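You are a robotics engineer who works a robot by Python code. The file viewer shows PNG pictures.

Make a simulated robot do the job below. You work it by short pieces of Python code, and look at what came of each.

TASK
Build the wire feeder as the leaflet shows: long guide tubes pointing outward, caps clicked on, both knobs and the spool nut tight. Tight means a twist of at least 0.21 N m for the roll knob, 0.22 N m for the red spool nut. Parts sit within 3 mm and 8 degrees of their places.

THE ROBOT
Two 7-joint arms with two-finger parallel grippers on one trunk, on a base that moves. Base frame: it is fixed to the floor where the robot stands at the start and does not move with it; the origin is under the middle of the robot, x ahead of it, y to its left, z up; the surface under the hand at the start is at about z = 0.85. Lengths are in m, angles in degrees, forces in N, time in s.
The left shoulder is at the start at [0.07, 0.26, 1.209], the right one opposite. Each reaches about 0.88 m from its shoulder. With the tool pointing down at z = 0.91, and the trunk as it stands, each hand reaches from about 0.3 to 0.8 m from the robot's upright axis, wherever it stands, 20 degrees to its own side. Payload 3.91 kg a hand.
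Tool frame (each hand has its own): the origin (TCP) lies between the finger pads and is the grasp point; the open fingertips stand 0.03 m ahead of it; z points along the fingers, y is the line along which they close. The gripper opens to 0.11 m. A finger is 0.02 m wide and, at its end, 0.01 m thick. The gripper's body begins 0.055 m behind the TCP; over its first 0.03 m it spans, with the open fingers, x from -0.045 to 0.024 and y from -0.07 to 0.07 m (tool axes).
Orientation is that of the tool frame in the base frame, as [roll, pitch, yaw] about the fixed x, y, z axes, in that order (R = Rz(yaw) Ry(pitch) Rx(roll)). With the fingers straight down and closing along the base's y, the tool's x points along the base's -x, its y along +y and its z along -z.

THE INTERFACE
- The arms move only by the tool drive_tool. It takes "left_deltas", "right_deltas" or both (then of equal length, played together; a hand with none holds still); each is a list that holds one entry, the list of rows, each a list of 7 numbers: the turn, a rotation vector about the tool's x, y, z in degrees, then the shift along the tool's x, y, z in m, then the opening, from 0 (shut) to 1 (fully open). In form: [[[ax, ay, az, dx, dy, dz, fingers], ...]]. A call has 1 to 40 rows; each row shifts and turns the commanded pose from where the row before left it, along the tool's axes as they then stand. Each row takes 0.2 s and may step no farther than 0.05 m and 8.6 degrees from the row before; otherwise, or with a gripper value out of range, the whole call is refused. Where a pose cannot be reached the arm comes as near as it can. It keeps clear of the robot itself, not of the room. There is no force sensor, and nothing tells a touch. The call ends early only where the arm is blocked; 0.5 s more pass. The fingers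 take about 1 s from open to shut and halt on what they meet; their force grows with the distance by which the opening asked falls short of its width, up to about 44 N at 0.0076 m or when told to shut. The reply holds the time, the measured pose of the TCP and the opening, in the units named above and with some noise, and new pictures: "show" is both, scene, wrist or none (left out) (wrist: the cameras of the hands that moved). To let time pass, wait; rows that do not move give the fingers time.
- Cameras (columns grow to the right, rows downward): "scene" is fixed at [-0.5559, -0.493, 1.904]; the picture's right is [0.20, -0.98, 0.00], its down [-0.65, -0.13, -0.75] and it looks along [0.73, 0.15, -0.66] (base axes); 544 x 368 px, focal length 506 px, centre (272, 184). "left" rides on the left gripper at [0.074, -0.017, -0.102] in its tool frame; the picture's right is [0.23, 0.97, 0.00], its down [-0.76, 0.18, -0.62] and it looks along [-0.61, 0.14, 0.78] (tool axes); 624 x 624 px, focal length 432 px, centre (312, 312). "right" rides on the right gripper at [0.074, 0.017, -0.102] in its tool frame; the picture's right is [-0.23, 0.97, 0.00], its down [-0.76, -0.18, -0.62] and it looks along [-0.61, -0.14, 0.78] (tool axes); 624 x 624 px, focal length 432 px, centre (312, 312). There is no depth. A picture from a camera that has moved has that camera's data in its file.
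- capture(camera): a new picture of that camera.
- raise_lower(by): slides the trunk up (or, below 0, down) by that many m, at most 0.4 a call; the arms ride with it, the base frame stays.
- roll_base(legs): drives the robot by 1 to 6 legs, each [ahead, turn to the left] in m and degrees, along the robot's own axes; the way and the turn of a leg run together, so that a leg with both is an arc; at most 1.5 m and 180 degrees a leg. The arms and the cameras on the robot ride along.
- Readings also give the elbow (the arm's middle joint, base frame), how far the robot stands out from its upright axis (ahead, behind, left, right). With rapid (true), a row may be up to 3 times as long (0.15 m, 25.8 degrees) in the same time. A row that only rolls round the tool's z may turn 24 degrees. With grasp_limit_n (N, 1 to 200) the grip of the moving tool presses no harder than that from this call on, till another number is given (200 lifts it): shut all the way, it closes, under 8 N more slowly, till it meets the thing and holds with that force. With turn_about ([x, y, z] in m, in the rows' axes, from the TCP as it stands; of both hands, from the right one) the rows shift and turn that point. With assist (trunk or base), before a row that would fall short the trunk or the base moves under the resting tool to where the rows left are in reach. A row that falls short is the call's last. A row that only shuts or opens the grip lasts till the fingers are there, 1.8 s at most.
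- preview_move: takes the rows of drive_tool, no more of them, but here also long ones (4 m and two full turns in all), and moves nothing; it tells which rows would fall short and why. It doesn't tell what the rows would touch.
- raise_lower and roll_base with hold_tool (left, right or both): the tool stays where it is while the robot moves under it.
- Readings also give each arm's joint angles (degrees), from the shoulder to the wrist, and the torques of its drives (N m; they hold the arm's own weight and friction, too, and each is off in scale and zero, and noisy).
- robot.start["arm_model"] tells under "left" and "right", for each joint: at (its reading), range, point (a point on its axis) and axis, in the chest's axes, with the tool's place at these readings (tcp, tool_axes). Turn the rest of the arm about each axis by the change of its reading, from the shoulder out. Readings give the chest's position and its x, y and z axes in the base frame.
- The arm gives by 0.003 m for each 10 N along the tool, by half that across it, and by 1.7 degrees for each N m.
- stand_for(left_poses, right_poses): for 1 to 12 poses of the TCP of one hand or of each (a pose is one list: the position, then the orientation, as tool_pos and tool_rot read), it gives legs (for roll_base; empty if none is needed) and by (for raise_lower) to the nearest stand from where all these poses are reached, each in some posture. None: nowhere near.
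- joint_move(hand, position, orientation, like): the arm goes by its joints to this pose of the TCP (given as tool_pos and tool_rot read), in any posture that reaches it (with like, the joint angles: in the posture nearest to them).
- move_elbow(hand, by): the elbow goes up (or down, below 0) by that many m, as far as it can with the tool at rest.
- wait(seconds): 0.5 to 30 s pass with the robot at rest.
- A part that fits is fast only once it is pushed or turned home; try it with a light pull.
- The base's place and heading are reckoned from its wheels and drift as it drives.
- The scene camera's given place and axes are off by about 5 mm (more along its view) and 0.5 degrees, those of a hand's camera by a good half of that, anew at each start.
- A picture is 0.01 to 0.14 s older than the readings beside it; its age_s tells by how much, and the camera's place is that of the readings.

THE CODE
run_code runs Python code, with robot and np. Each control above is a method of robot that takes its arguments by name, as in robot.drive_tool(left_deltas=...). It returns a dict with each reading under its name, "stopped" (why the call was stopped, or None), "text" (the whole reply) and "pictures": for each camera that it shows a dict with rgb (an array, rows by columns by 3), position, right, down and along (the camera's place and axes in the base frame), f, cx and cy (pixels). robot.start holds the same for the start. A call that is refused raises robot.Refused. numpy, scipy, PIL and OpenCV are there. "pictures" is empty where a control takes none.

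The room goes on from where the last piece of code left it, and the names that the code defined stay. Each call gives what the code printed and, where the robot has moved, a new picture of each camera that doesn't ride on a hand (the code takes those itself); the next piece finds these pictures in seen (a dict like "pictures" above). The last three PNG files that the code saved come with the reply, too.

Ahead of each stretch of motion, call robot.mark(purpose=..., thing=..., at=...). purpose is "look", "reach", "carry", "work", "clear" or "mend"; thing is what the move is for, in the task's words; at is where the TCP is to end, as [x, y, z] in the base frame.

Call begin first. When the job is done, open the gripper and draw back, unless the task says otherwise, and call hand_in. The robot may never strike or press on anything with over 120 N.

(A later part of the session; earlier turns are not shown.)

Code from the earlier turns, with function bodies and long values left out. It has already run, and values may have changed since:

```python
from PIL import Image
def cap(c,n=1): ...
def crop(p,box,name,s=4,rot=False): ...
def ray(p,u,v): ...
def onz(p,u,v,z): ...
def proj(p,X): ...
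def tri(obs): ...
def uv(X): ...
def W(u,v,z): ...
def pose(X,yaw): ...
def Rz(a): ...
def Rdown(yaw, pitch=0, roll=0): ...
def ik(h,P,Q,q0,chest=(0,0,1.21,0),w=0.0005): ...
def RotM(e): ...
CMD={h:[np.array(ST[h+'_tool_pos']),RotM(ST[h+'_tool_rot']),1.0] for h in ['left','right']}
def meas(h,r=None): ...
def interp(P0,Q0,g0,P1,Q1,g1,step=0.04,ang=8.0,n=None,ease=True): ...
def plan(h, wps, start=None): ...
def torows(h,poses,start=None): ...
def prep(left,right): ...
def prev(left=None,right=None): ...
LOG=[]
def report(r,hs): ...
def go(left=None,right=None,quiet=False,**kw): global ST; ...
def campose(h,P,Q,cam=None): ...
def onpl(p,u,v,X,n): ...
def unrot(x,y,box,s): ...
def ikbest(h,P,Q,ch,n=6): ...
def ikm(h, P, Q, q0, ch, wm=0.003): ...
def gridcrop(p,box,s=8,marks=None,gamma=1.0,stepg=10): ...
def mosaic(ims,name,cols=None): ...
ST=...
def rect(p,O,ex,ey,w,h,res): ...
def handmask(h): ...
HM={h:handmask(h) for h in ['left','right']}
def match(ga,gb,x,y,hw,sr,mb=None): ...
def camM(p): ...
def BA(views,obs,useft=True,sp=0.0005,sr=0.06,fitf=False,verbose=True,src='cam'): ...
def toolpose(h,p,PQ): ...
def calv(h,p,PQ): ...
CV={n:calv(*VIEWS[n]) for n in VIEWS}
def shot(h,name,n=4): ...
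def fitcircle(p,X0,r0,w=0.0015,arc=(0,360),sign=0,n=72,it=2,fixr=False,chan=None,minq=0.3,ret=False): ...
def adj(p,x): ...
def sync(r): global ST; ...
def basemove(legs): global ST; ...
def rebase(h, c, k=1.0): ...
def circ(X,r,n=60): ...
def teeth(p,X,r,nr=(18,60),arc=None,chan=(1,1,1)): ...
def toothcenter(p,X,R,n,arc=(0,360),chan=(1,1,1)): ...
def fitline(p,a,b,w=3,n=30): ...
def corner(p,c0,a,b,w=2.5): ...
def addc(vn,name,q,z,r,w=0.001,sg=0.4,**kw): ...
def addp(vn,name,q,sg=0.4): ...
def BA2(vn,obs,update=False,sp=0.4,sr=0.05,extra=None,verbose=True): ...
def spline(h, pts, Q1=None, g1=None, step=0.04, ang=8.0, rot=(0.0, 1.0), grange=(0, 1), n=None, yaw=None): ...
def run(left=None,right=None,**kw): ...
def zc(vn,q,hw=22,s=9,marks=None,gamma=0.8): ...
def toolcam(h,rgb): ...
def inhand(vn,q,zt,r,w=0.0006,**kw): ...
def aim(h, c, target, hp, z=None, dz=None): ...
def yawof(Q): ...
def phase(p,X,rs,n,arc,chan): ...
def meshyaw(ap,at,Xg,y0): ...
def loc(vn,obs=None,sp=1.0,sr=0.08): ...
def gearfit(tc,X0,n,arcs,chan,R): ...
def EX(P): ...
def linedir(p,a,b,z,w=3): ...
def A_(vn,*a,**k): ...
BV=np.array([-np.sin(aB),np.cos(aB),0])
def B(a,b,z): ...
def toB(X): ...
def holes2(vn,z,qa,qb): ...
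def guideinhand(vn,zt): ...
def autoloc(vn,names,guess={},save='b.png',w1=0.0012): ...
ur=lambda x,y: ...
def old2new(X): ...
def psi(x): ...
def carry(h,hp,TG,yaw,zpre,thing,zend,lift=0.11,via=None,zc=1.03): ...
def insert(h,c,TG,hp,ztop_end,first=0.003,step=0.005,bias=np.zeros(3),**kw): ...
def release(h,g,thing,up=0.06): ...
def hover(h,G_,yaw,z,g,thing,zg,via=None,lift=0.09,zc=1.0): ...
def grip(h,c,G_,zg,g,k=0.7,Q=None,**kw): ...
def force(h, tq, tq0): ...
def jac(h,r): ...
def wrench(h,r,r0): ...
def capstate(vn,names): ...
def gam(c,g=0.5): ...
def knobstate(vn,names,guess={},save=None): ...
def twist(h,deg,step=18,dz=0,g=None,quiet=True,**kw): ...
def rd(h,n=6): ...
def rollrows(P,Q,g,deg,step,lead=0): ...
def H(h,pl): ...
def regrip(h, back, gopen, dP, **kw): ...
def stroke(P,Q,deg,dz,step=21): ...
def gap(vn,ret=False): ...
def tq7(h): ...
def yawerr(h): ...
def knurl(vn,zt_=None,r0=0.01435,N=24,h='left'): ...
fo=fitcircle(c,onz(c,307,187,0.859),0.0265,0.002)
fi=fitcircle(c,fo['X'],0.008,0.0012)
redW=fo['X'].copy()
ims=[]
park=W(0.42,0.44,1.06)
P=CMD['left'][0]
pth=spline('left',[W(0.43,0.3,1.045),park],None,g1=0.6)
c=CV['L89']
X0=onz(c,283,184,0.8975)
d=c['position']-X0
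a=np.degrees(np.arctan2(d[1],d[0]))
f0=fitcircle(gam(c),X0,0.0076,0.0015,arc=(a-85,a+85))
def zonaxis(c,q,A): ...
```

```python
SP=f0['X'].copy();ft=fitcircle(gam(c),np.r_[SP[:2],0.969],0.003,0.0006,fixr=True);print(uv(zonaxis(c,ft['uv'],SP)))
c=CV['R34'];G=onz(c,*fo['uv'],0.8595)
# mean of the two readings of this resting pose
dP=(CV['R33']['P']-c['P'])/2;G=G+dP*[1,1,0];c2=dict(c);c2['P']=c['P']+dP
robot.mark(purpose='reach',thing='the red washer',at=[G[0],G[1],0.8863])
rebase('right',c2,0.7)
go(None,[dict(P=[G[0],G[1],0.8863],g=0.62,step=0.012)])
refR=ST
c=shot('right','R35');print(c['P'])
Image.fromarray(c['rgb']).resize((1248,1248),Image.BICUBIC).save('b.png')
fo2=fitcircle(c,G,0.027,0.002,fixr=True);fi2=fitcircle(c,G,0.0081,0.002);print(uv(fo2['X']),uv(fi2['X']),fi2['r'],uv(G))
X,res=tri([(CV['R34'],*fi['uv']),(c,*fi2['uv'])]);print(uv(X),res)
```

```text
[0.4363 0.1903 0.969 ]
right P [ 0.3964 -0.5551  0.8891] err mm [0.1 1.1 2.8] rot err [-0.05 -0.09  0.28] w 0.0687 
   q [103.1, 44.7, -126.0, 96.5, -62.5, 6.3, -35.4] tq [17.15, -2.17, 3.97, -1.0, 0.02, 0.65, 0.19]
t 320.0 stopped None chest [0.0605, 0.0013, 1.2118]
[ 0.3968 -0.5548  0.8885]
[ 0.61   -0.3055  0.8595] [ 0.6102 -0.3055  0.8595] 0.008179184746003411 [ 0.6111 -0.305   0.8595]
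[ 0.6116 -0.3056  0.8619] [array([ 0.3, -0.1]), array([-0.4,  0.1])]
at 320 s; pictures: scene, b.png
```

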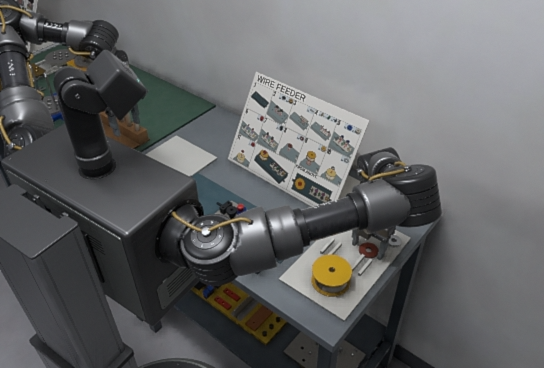

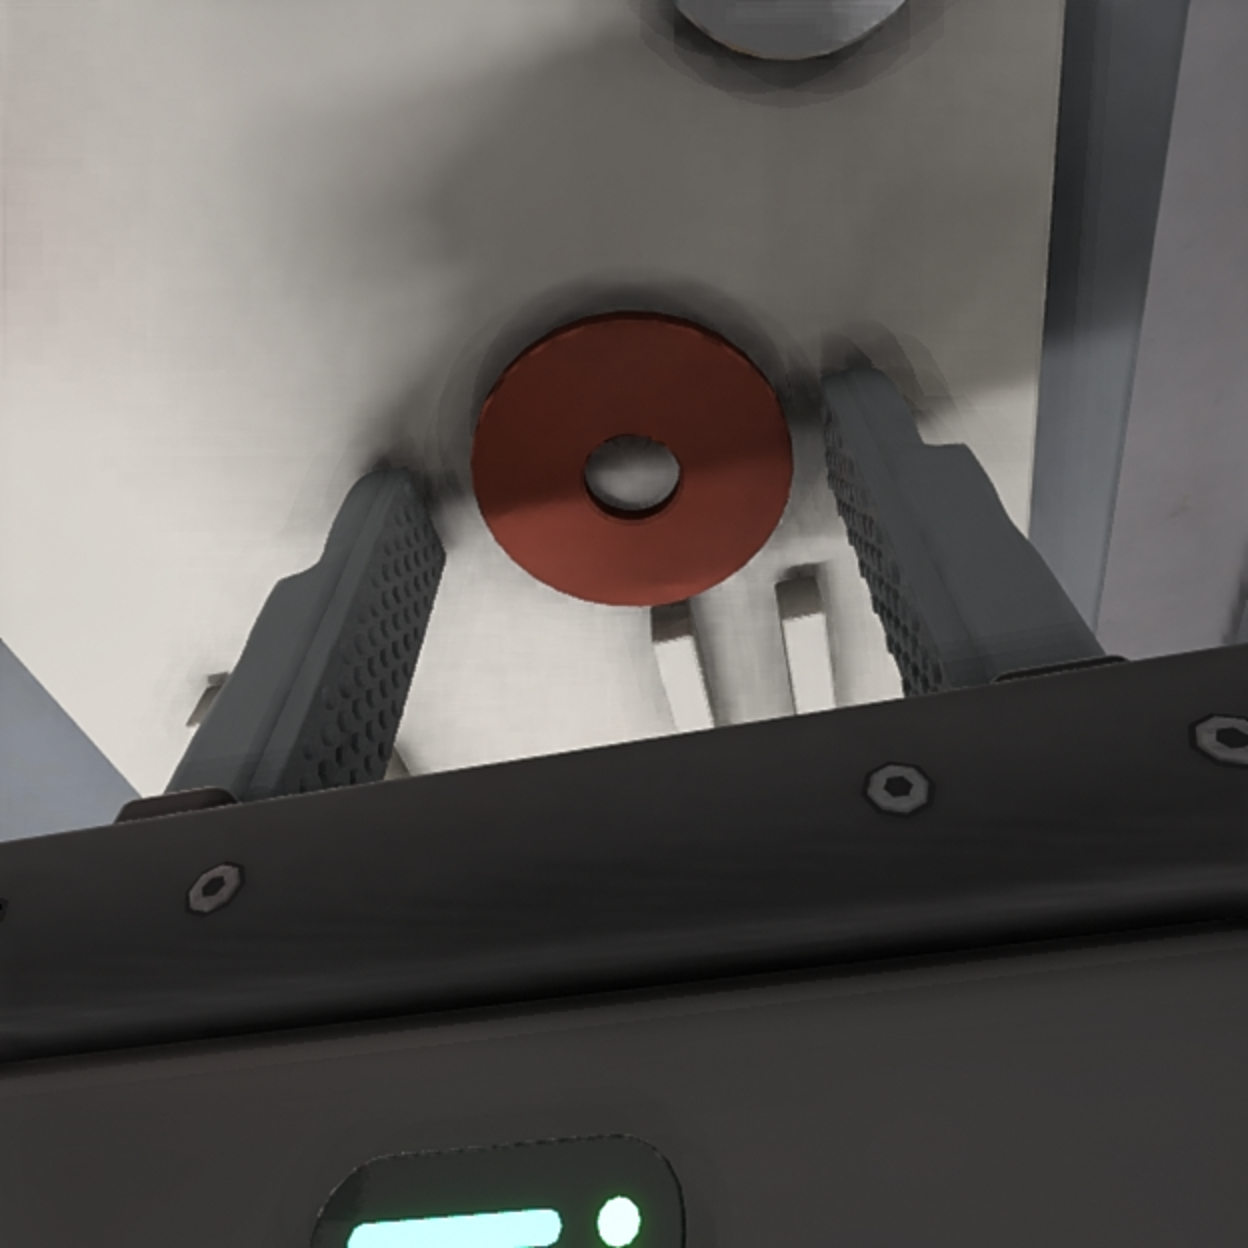

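```python
for z in [0.858,0.860,0.862]:
    a_=fitcircle(CV['R34'],onz(CV['R34'],*fo['uv'],z),0.0268,0.001,arc=(20,285));b_=fitcircle(CV['R35'],onz(CV['R35'],*fo2['uv'],z),0.0268,0.001,arc=(20,285))
    print(z,round(a_['r']*2e3,2),round(b_['r']*2e3,2),uv(a_['X']),uv(b_['X']))
r0=[x[0] for x in LOG][-2];print(r0['right_joint torques'],ST['right_joint torques']);w=wrench('right',ST,r0);print(uv(w[:3]),uv(w[3:]))
for r,cm in LOG:
    if r['right_tool_pos'][2]<0.9 and r['right_tool_pos'][1]<-0.35: print(r['clock'],r['right_tool_pos'],cm['right'][0].round(4),r['right_joint torques'][:4],r['right_width'])
tc=toolcam('right',c['rgb']);w_=ST['right_width']/2
tips=np.array([[x,y,0.03] for x in np.linspace(-0.01,0.01,9) for y in (-w_,w_)])
gridcrop(c,(160,140,480,340),5,[proj(tc,tips)],0.7,20).save('a.png')
```

```text
0.858 54.56 54.72 [ 0.6099 -0.305   0.858 ] [ 0.6092 -0.3054  0.858 ]
0.86 53.94 53.89 [ 0.6107 -0.3052  0.86  ] [ 0.6103 -0.3056  0.86  ]
0.862 53.31 53.05 [ 0.6115 -0.3055  0.862 ] [ 0.6114 -0.3058  0.862 ]
[20.12, -2.51, 5.36, -1.97, -0.08, 0.33, 0.18] [17.15, -2.17, 3.97, -1.0, 0.02, 0.65, 0.19]
[-2.1365  0.4754 -5.7388] [ 0.2154 -0.2185 -0.0095]
18.1 [0.5835, -0.6396, 0.888] [ 0.5825 -0.6404  0.889 ] [17.56, -2.46, 2.89, -2.55] 0.1099
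21.4 [0.5837, -0.6395, 0.8882] [ 0.5825 -0.6404  0.889 ] [18.59, -1.23, 2.94, -2.32] 0.0755
89.5 [0.3292, -0.4014, 0.8924] [ 0.3298 -0.401   0.893 ] [17.02, -1.07, 4.15, 0.33] 0.0525
90.5 [0.3294, -0.4015, 0.8923] [ 0.3298 -0.401   0.893 ] [16.98, -0.78, 3.84, -0.24] 0.0352
101.3 [0.4782, -0.5737, 0.8941] [ 0.4777 -0.5746  0.893 ] [22.43, -1.03, 3.66, -2.71] 0.0493
102.2 [0.4781, -0.5734, 0.8944] [ 0.4777 -0.5746  0.893 ] [22.98, -1.24, 4.84, -2.91] 0.0354
113.8 [0.4489, -0.4999, 0.8926] [ 0.4499 -0.5015  0.8925] [21.12, -1.56, 4.57, -1.84] 0.0474
115.0 [0.4492, -0.4998, 0.8924] [ 0.4499 -0.5015  0.8925] [21.41, -1.18, 4.57, -2.38] 0.0355
320.0 [0.3964, -0.5551, 0.8891] [ 0.3963 -0.5562  0.8863] [17.15, -2.17, 3.97, -1.0] 0.0687
at 320 s; pictures: a.png
```

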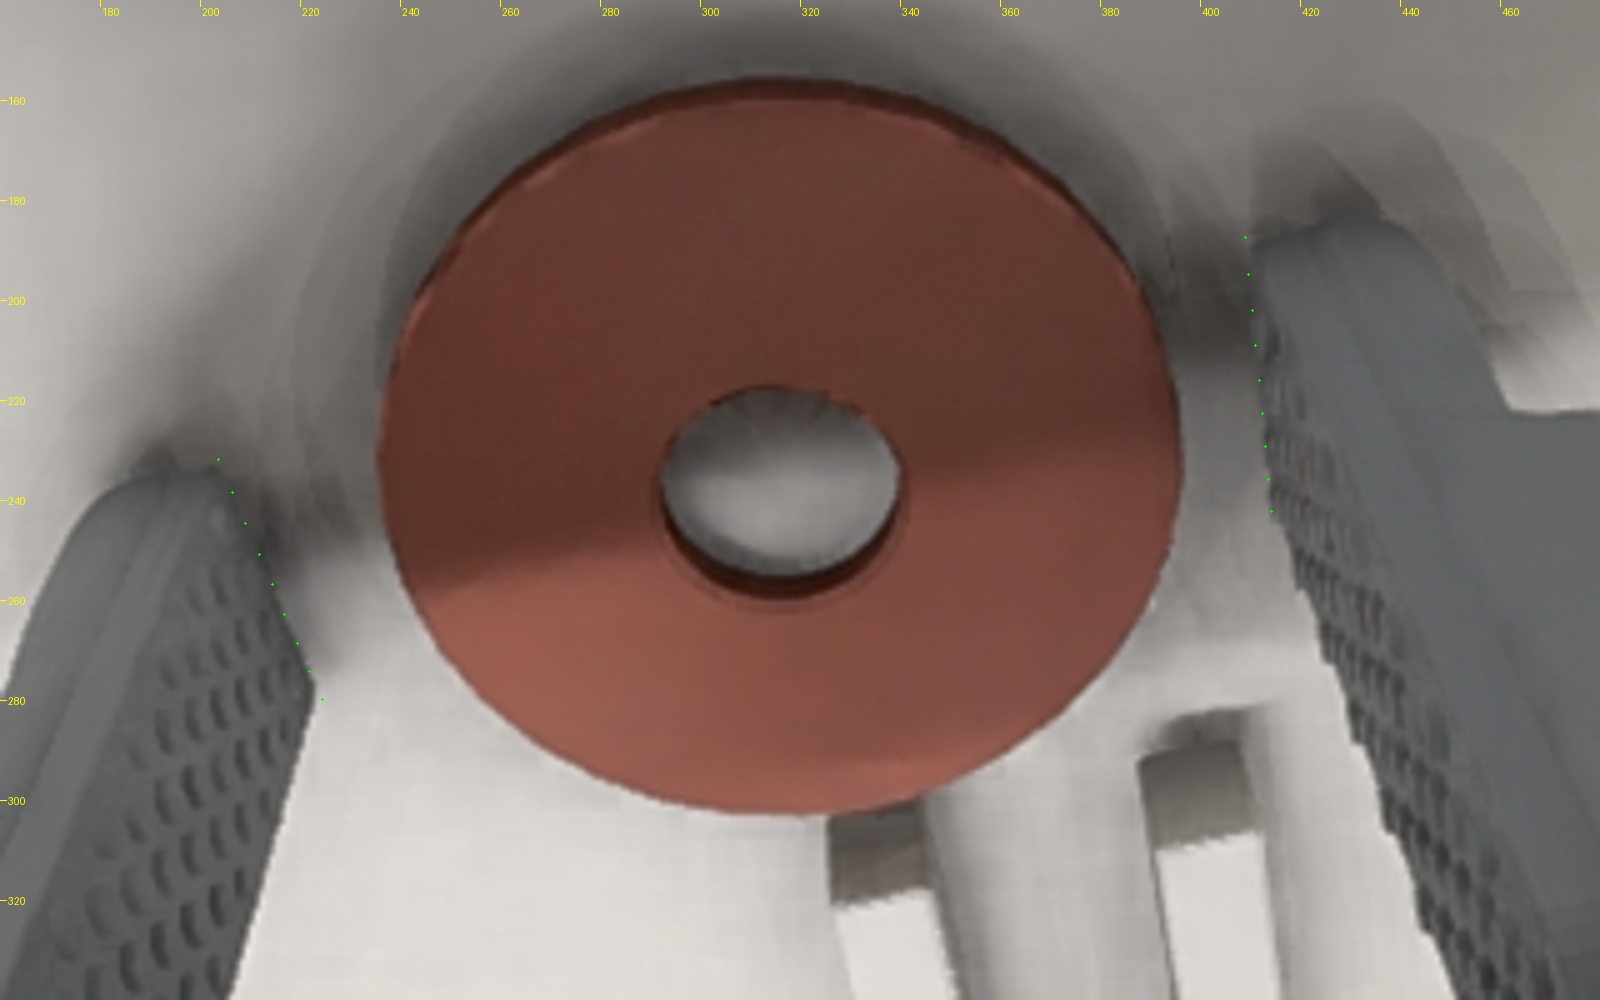

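```python
P=CMD['right'][0]
go(None,[dict(P=P-[0,0,0.0013],g=0.55,n=1)])
c=shot('right','R36');print(c['P'])
fi3=fitcircle(c,fi2['X'],0.0081,0.0015);print(fi2['uv'],fi3['uv'])
w=wrench('right',ST,r0);print(uv(w[:3]),uv(w[3:]))
```

```text
right P [ 0.3963 -0.5549  0.8891] err mm [-0.   1.3  4.1] rot err [-0.    0.    0.28] w 0.0604 
   q [103.0, 44.7, -126.0, 96.3, -62.4, 6.4, -35.6] tq [17.06, -2.57, 2.77, -1.47, 0.03, 0.22, 0.22]
t 320.6 stopped None chest [0.0593, 0.0016, 1.21]
[ 0.3967 -0.5546  0.8885]
[315.7353 239.1669] [316.0034 238.4072]
[-0.1912  0.2222 -8.8159] [-0.0771 -0.1613 -0.0267]
at 321 s; pictures: scene
```

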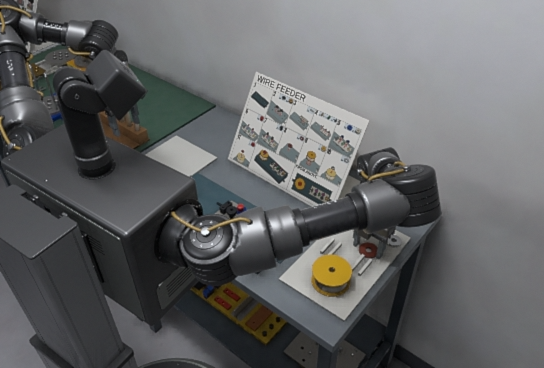

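```python
P=CMD['right'][0]
go(None,[dict(P=P+[0,0,0.0024],n=1),dict(g=0.0,n=1)])
c=shot('right','R37');print(c['P'])
w=wrench('right',ST,r0);print(uv(w[:3]),uv(w[3:]))
tc=toolcam('right',c['rgb'])
for z in [0.025,0.0265,0.028]:
    fh=fitcircle(tc,onz(tc,316,239,z),0.0268,0.002,arc=(100,260));fi=fitcircle(tc,onz(tc,316,239,z),0.0081,0.0015);print(z,(fh['X']*1e3).round(2),round(fh['r']*2e3,2),(fi['X']*1e3).round(2),round(fi['r']*2e3,2))
gridcrop(c,(200,140,440,320),6,[fh['E'],fi['E']],0.7,20).save('a.png')
```

```text
right P [ 0.3964 -0.5552  0.8891] err mm [0.1 1.  1.7] rot err [-0.    0.    0.28] w 0.0518 
   q [103.1, 44.8, -125.9, 96.5, -62.6, 6.3, -35.5] tq [17.46, -2.58, 4.2, -1.15, 0.06, 0.44, 0.18]
t 321.5 stopped None chest [0.0613, 0.0006, 1.211]
[ 0.3968 -0.5549  0.8885]
[-1.3586  1.0148 -5.5559] [-0.016  -0.2271  0.0029]
0.025 [ 1.35  0.21 25.  ] 52.41 [ 1.5   0.19 25.  ] 15.74
0.0265 [ 0.53 -0.   26.5 ] 53.03 [ 0.68 -0.01 26.5 ] 15.93
0.028 [-0.28 -0.2  28.  ] 53.66 [-0.13 -0.21 28.  ] 16.11
at 322 s; pictures: scene, a.png
```

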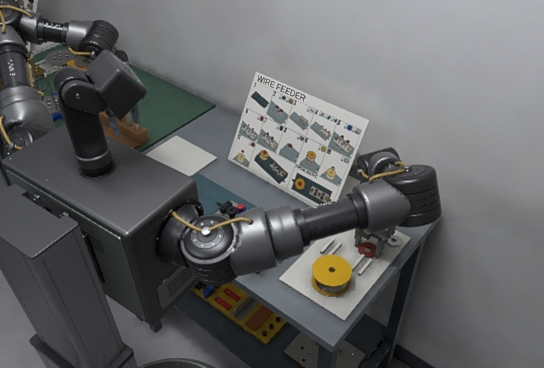

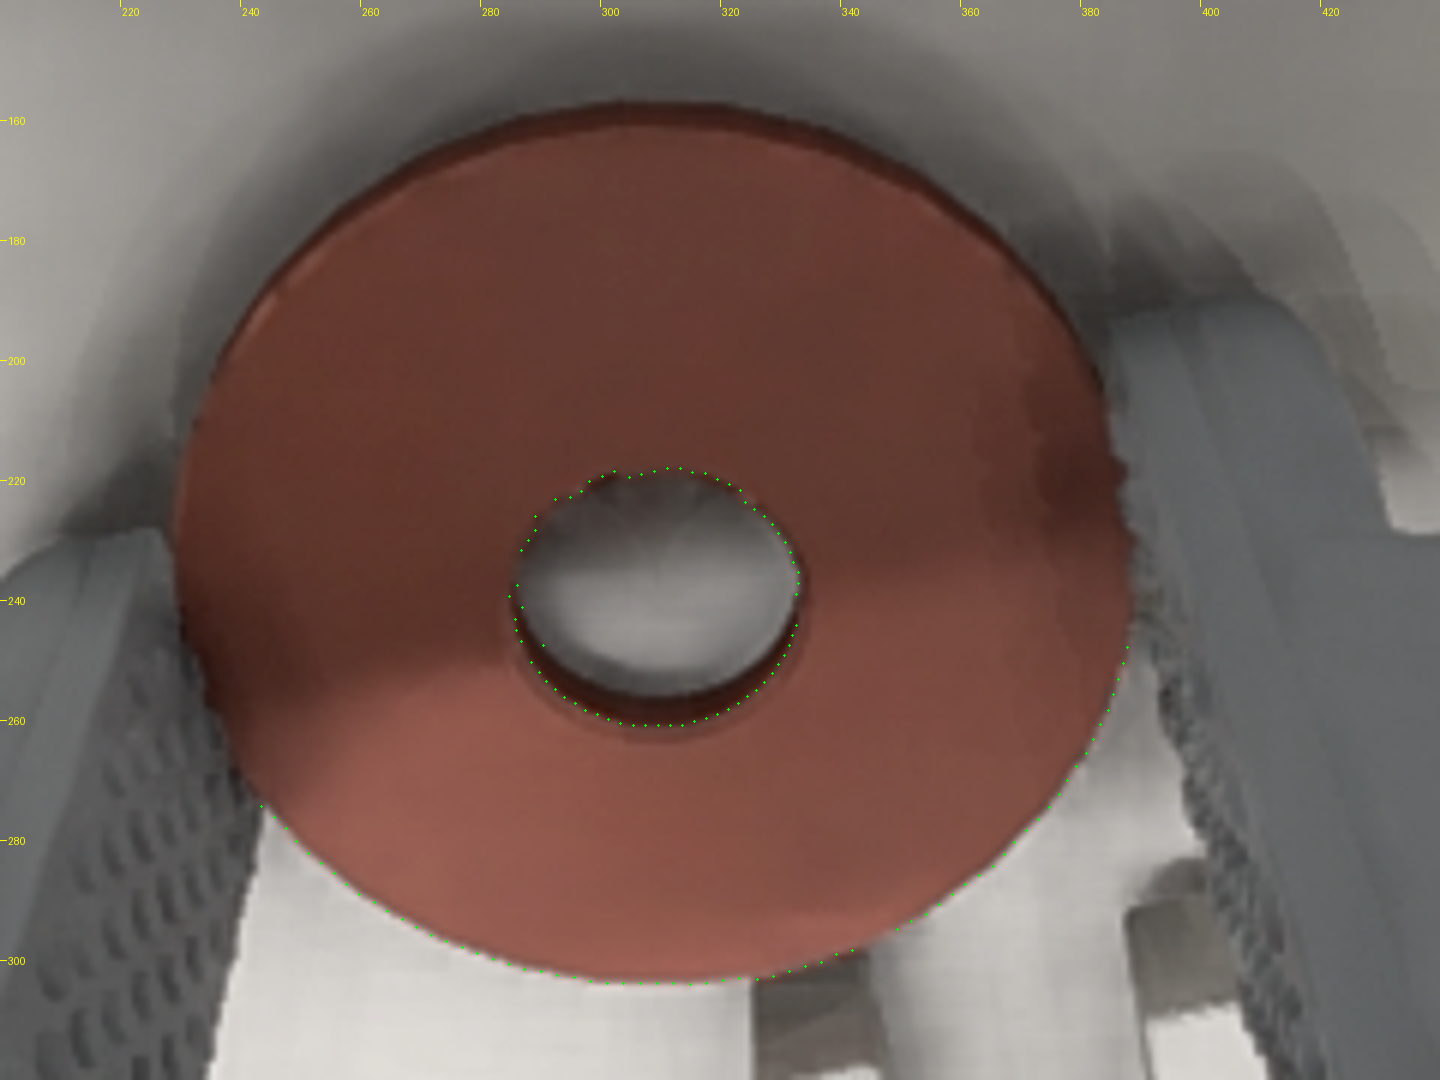

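```python
hpw=np.array([0.0007,0.0,0.0263]);SPt=np.r_[SP[:2],0.969]
Q1=Rdown(psi(180));D=SPt-Q1@(hpw*[1,1,0]);P=CMD['right'][0]
robot.mark(purpose='carry',thing='the red washer',at=[D[0],D[1],0.928])
pth=spline('right',[P+[0,0,0.11],W(0.52,-0.07,1.025),[D[0],D[1],1.04],[D[0],D[1],1.009]],Q1)
run(None,pth)
c=shot('right','R38');print(c['P']);Image.fromarray(c['rgb']).resize((1248,1248),Image.BICUBIC).save('b.png')
print(proj(c,SP),proj(c,np.r_[SP[:2],0.9495]),proj(c,SPt))
```

```text
17 rows: every row is in reach
right P [ 0.4711 -0.0359  1.0082] err mm [-3.   0.6 -0.8] rot err [-0.    0.    0.26] w 0.0518 
   q [112.4, -19.1, -102.3, 91.3, -69.5, 20.7, 26.0] tq [17.33, 5.97, 4.78, -2.12, 0.0, 0.27, 0.18]
t 325.4 stopped None chest [0.0621, -0.0, 1.21]
[ 0.4716 -0.0358  1.0084]
[307.9547 149.027 ] [306.997  193.4063] [306.5059 216.1608]
at 325 s; pictures: scene, b.png
```

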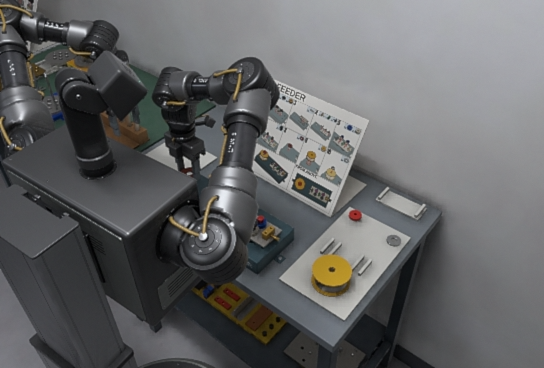

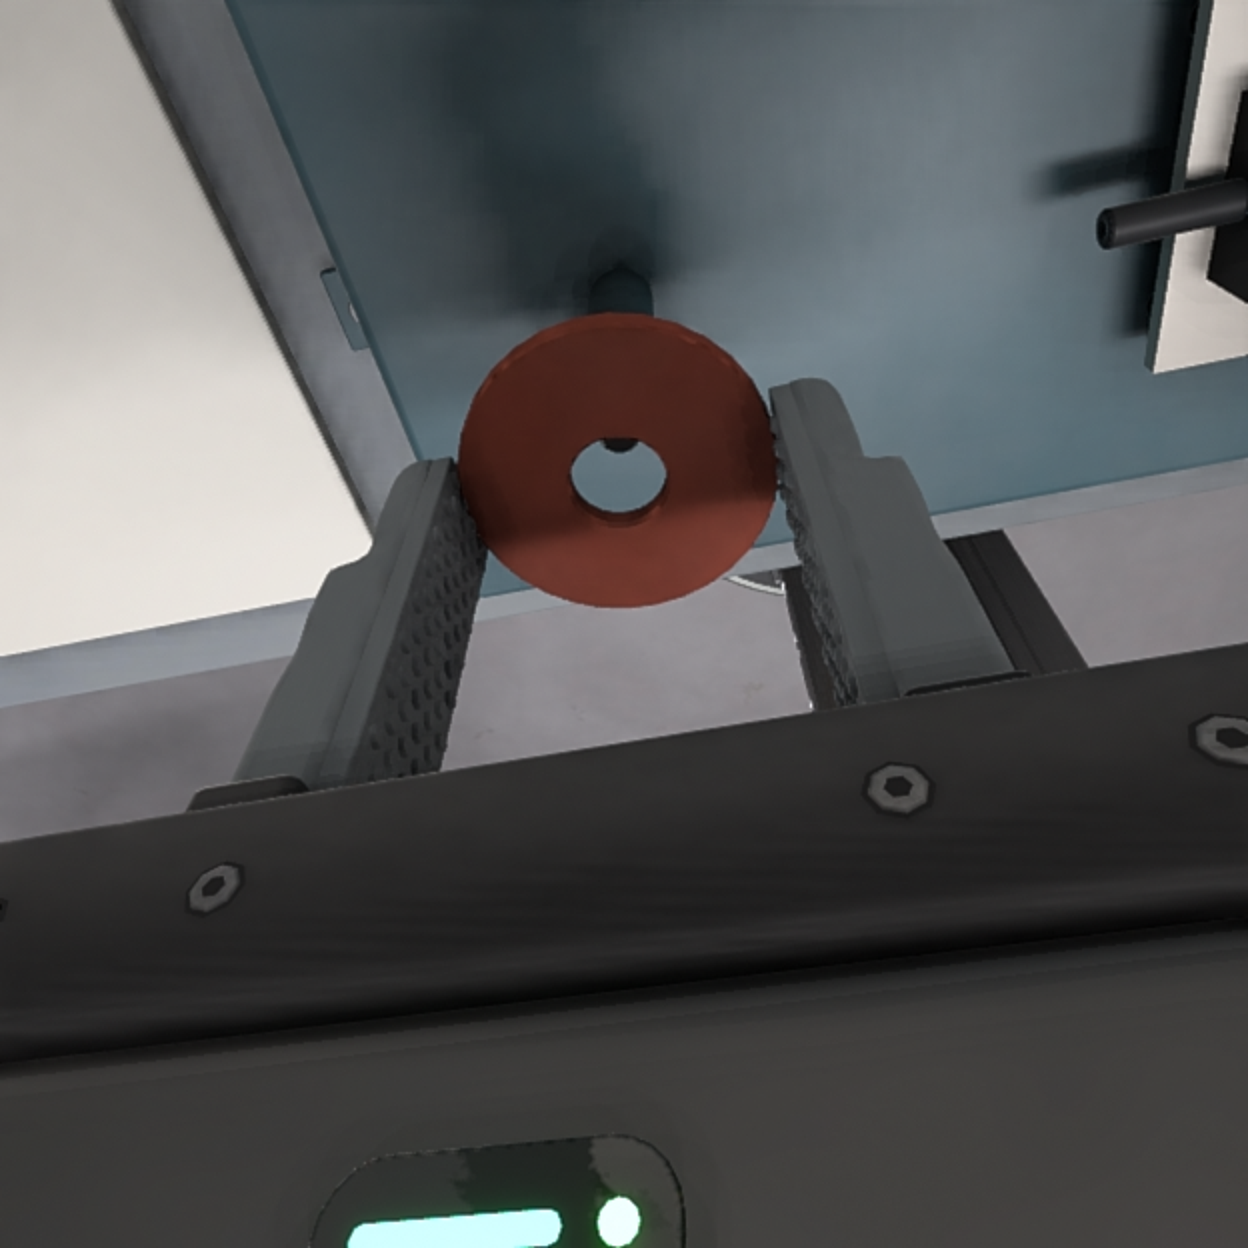

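```python
c=CV['R38'];d=c['position']-SP;a=np.degrees(np.arctan2(d[1],d[0]))
f0=fitcircle(gam(c),onz(c,310.5,148.5,0.8975),0.0075,0.0012,arc=(a-88,a+88),fixr=True);print('foot',toB(f0['X']),f0['mad'])
f1=fitcircle(gam(c),onz(c,310,217.5,0.969),0.003,0.0008,arc=(a+180-55,a+180+55),fixr=True);print('top',toB(f1['X']),f1['mad'])
tc=toolcam('right',c['rgb']);fi=fitcircle(tc,hpw,0.008,0.001,arc=(90,270));fh=fitcircle(tc,hpw,0.0265,0.001,arc=(100,260));print(fi['X'],fh['X'])
print('held',toB(c['P']+c['Q']@hpw))
mosaic([zc('R38',(310,145),25,16,[f0['E'],f0['uv']],gamma=0.5),zc('R38',(310,232),25,16,[f1['E'],f1['uv']],gamma=0.6)],'a.png')
```

```text
foot [ -0.52 210.38 897.5 ] 0.06739144812475342
top [ -0.85 210.62 969.  ] 0.021338812772500215
[ 0.0007 -0.      0.0263] [0.0007 0.     0.0263]
held [ -2.32 211.01 982.08]
at 325 s; pictures: a.png
```

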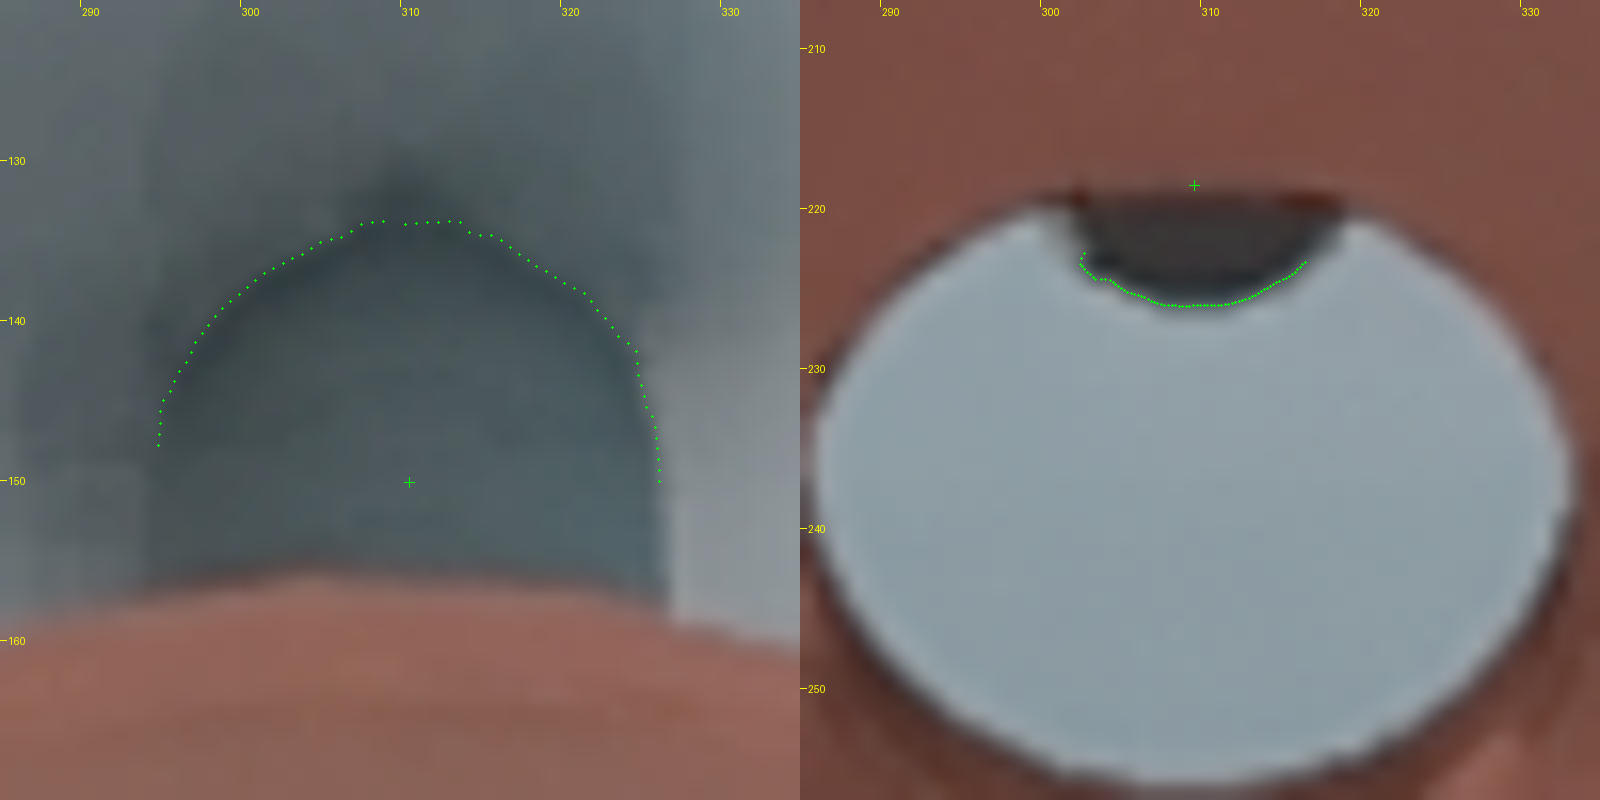

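```python
TG=B(-0.1,210.5,0.969);refR=ST
P=aim('right',c,TG,hpw,dz=-0.007);P2=P.copy();P2[2]=CMD['right'][0][2]-(c['P'][2]-0.9875)
go(None,[dict(P=P,n=2),dict(P=P2,step=0.008)])
c=shot('right','R39');print(c['P'])
f0=fitcircle(gam(c),np.r_[TG[:2],0.8975],0.0075,0.0015,arc=(a-70,a+70),fixr=True);print('foot',toB(f0['X']),f0['mad'])
print('held',toB(c['P']+c['Q']@hpw),proj(c,TG))
mosaic([zc('R39',(310,210),70,7,[f0['E'],f0['uv']],gamma=0.6),zc('R39',(310,240),30,16,[proj(c,TG)],gamma=0.6)],'a.png')
```

```text
offset mm (u,v,z of held point from target) [-2.23  0.48 13.08]
right P [ 0.474  -0.0369  0.9867] err mm [-1.9  1.1 -1.4] rot err [-0.    0.    0.26] w 0.0518 
   q [110.0, -19.4, -104.2, 90.9, -68.6, 18.5, 25.7] tq [17.63, 5.61, 4.78, -2.2, -0.15, 0.52, 0.23]
t 326.9 stopped None chest [0.0604, 0.0014, 1.2083]
[ 0.4738 -0.0374  0.987 ]
foot [ -0.48 209.89 897.5 ] 0.4498696981522065
held [  0.46 210.59 960.72] [309.9175 255.114 ]
at 327 s; pictures: scene, a.png
```

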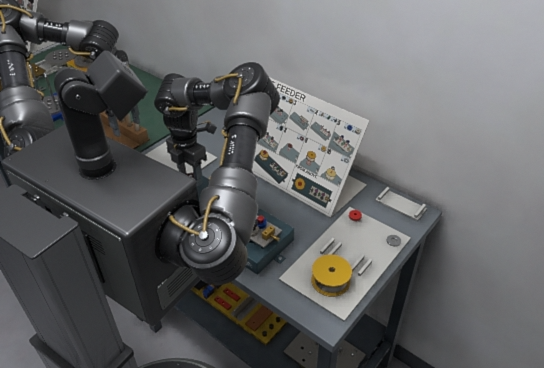

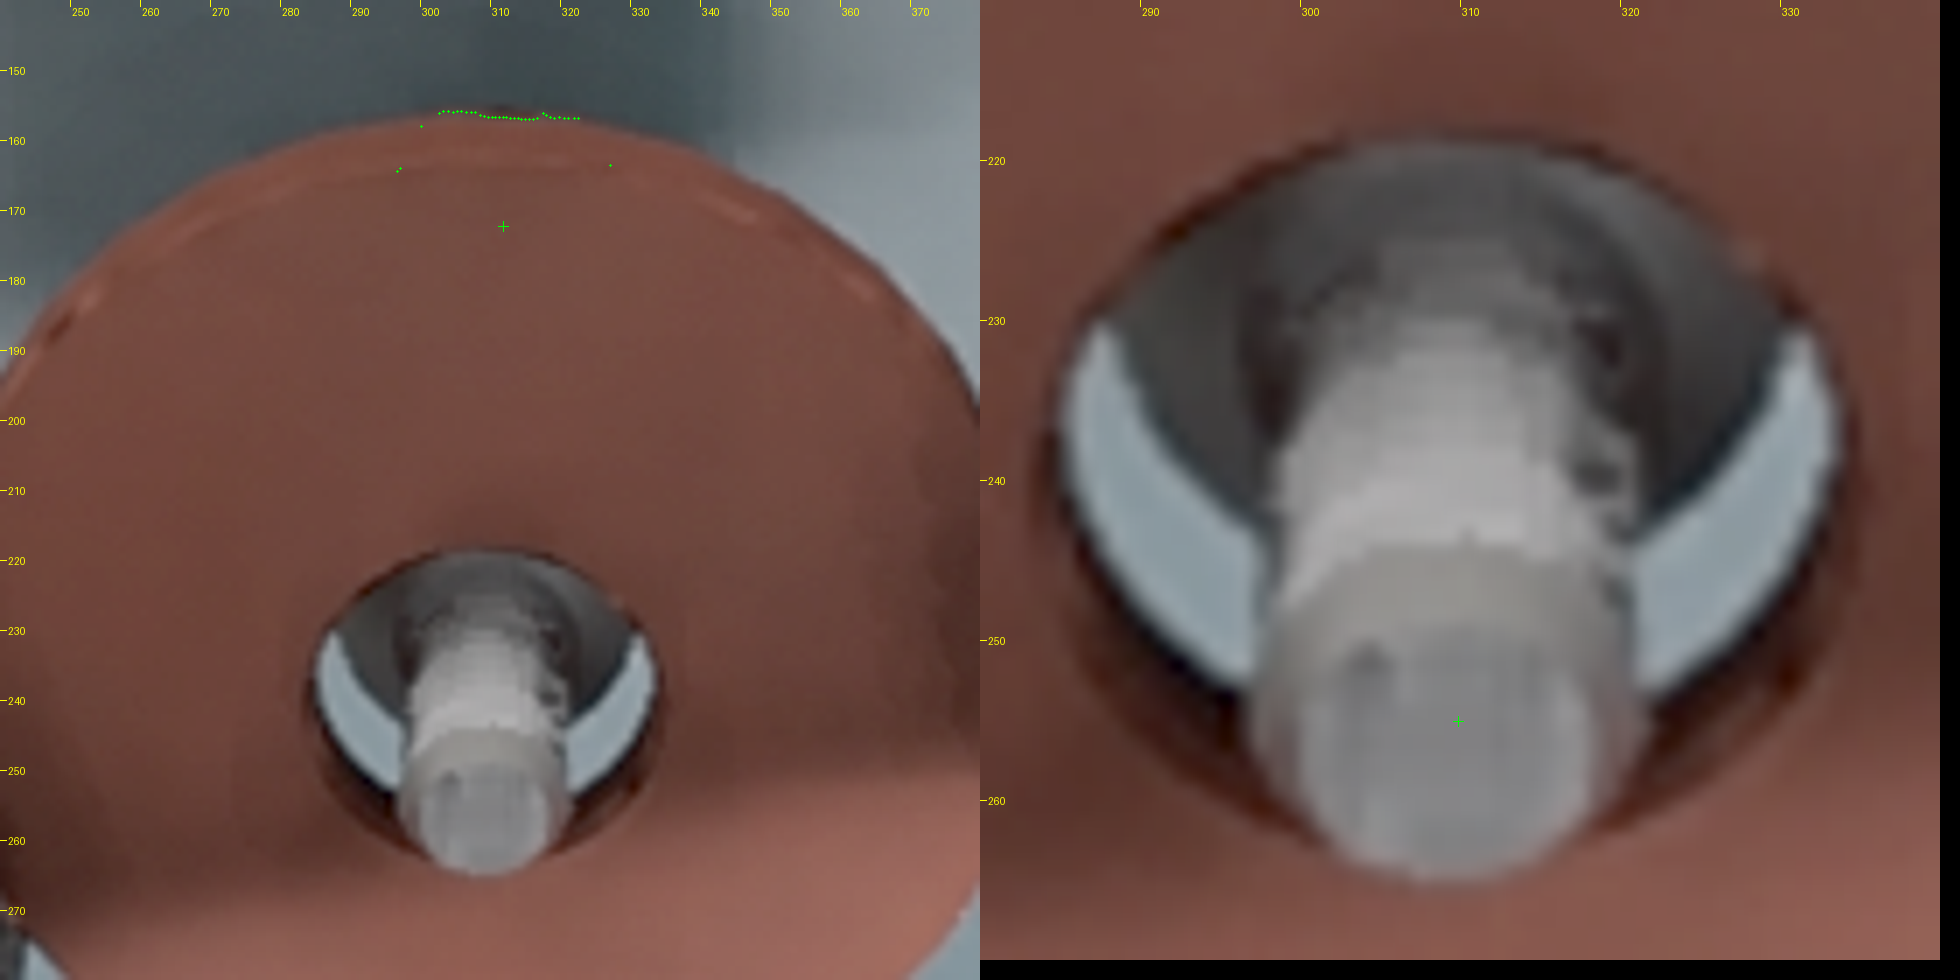

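```python
ft=fitcircle(gam(c),onz(c,309.3,257,0.969),0.003,0.0005,fixr=True);print(toB(ft['X']),ft['uv']);X,res=tri([(CV['R38'],*f1['uv']),(c,*ft['uv'])]);print(toB(X))
TG=B(-0.15,210.65,0.969)
P=aim('right',c,TG,hpw,dz=-0.002);P2=P.copy();P2[2]=CMD['right'][0][2]-(c['P'][2]-0.968)
go(None,[dict(P=P,n=1),dict(P=P2,step=0.005)])
c=shot('right','R40');w=wrench('right',ST,refR);print(c['P'],uv(w[:3]))
tc=toolcam('right',c['rgb']);fh=fitcircle(tc,hpw,0.0265,0.002,arc=(100,260),fixr=True);fn=fitcircle(tc,hpw+[0,0,0.0037],0.0265,0.002,arc=(-60,60),fixr=True);print(fh['X']*1e3,fn['X']*1e3)
tc9=toolcam('right',CV['R39']['rgb']);print(fitcircle(tc9,hpw+[0,0,0.0037],0.0265,0.002,arc=(-60,60),fixr=True)['X']*1e3)
mosaic([zc('R40',(310,235),90,5,[fh['E'],fn['E']],gamma=0.6)],'a.png')
```

```text
[ -0.79 210.9  969.  ] [309.1685 257.1759]
[ -0.77 210.75 969.09]
offset mm (u,v,z of held point from target) [ 0.61 -0.05 -8.28]
right P [ 0.4741 -0.0355  0.9694] err mm [-1.3  2.1  0.3] rot err [-0.    0.    0.26] w 0.0518 
   q [108.0, -19.9, -105.7, 90.4, -67.9, 16.8, 25.5] tq [17.29, 4.52, 4.78, -2.46, -0.08, 0.22, 0.18]
t 328.3 stopped None chest [0.0603, 0.0011, 1.2083]
[ 0.4743 -0.0361  0.9691] [-0.2736  3.1224 -0.7564]
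[ 0.7205  0.0348 26.3   ] [ 0.7728 -0.056  30.    ]
[ 0.7438 -0.0542 30.    ]
at 328 s; pictures: scene, a.png
```

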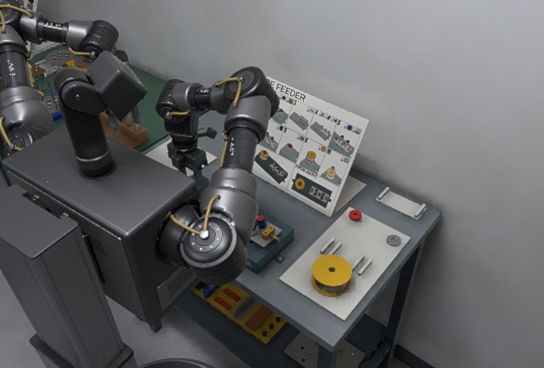

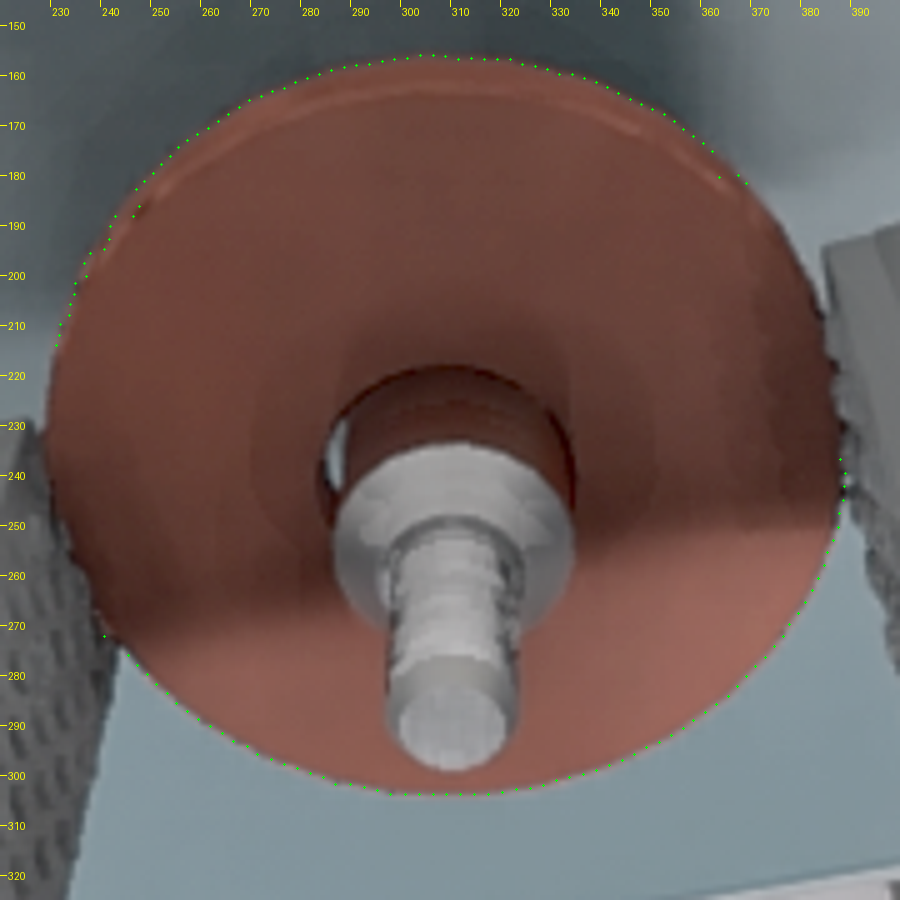

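```python
P=CMD['right'][0]-0.0008*BV;P[2]=CMD['right'][0][2]-(c['P'][2]-0.9283)
go(None,[dict(P=P,step=0.009)])
c=shot('right','R41');w=wrench('right',ST,refR);print(c['P'],uv(w[:3]))
tc=toolcam('right',c['rgb']);fh=fitcircle(tc,hpw,0.0265,0.002,arc=(100,260),fixr=True);fn=fitcircle(tc,hpw+[0,0,0.0037],0.0265,0.002,arc=(-60,60),fixr=True);print(fh['X']*1e3,fn['X']*1e3)
Image.fromarray(c['rgb']).resize((1248,1248),Image.BICUBIC).save('b.png')
s=cap('scene',8);gridcrop(s,(270,190,430,330),8,None,0.8,20).save('a.png')
```

```text
right P [ 0.4736 -0.0374  0.9309] err mm [-1.4  0.9  2.6] rot err [-0.    0.    0.26] w 0.0518 
   q [104.4, -21.0, -110.0, 89.7, -64.9, 13.5, 25.5] tq [14.79, 2.3, 3.78, -0.98, -0.07, 0.73, 0.13]
t 329.7 stopped None chest [0.0599, 0.0012, 1.2082]
[ 0.4737 -0.0378  0.9312] [-3.7435  3.0857 -6.655 ]
[ 0.6521  0.0068 26.3   ] [-0.489  -0.6099 30.    ]
at 330 s; pictures: scene, b.png, a.png
```

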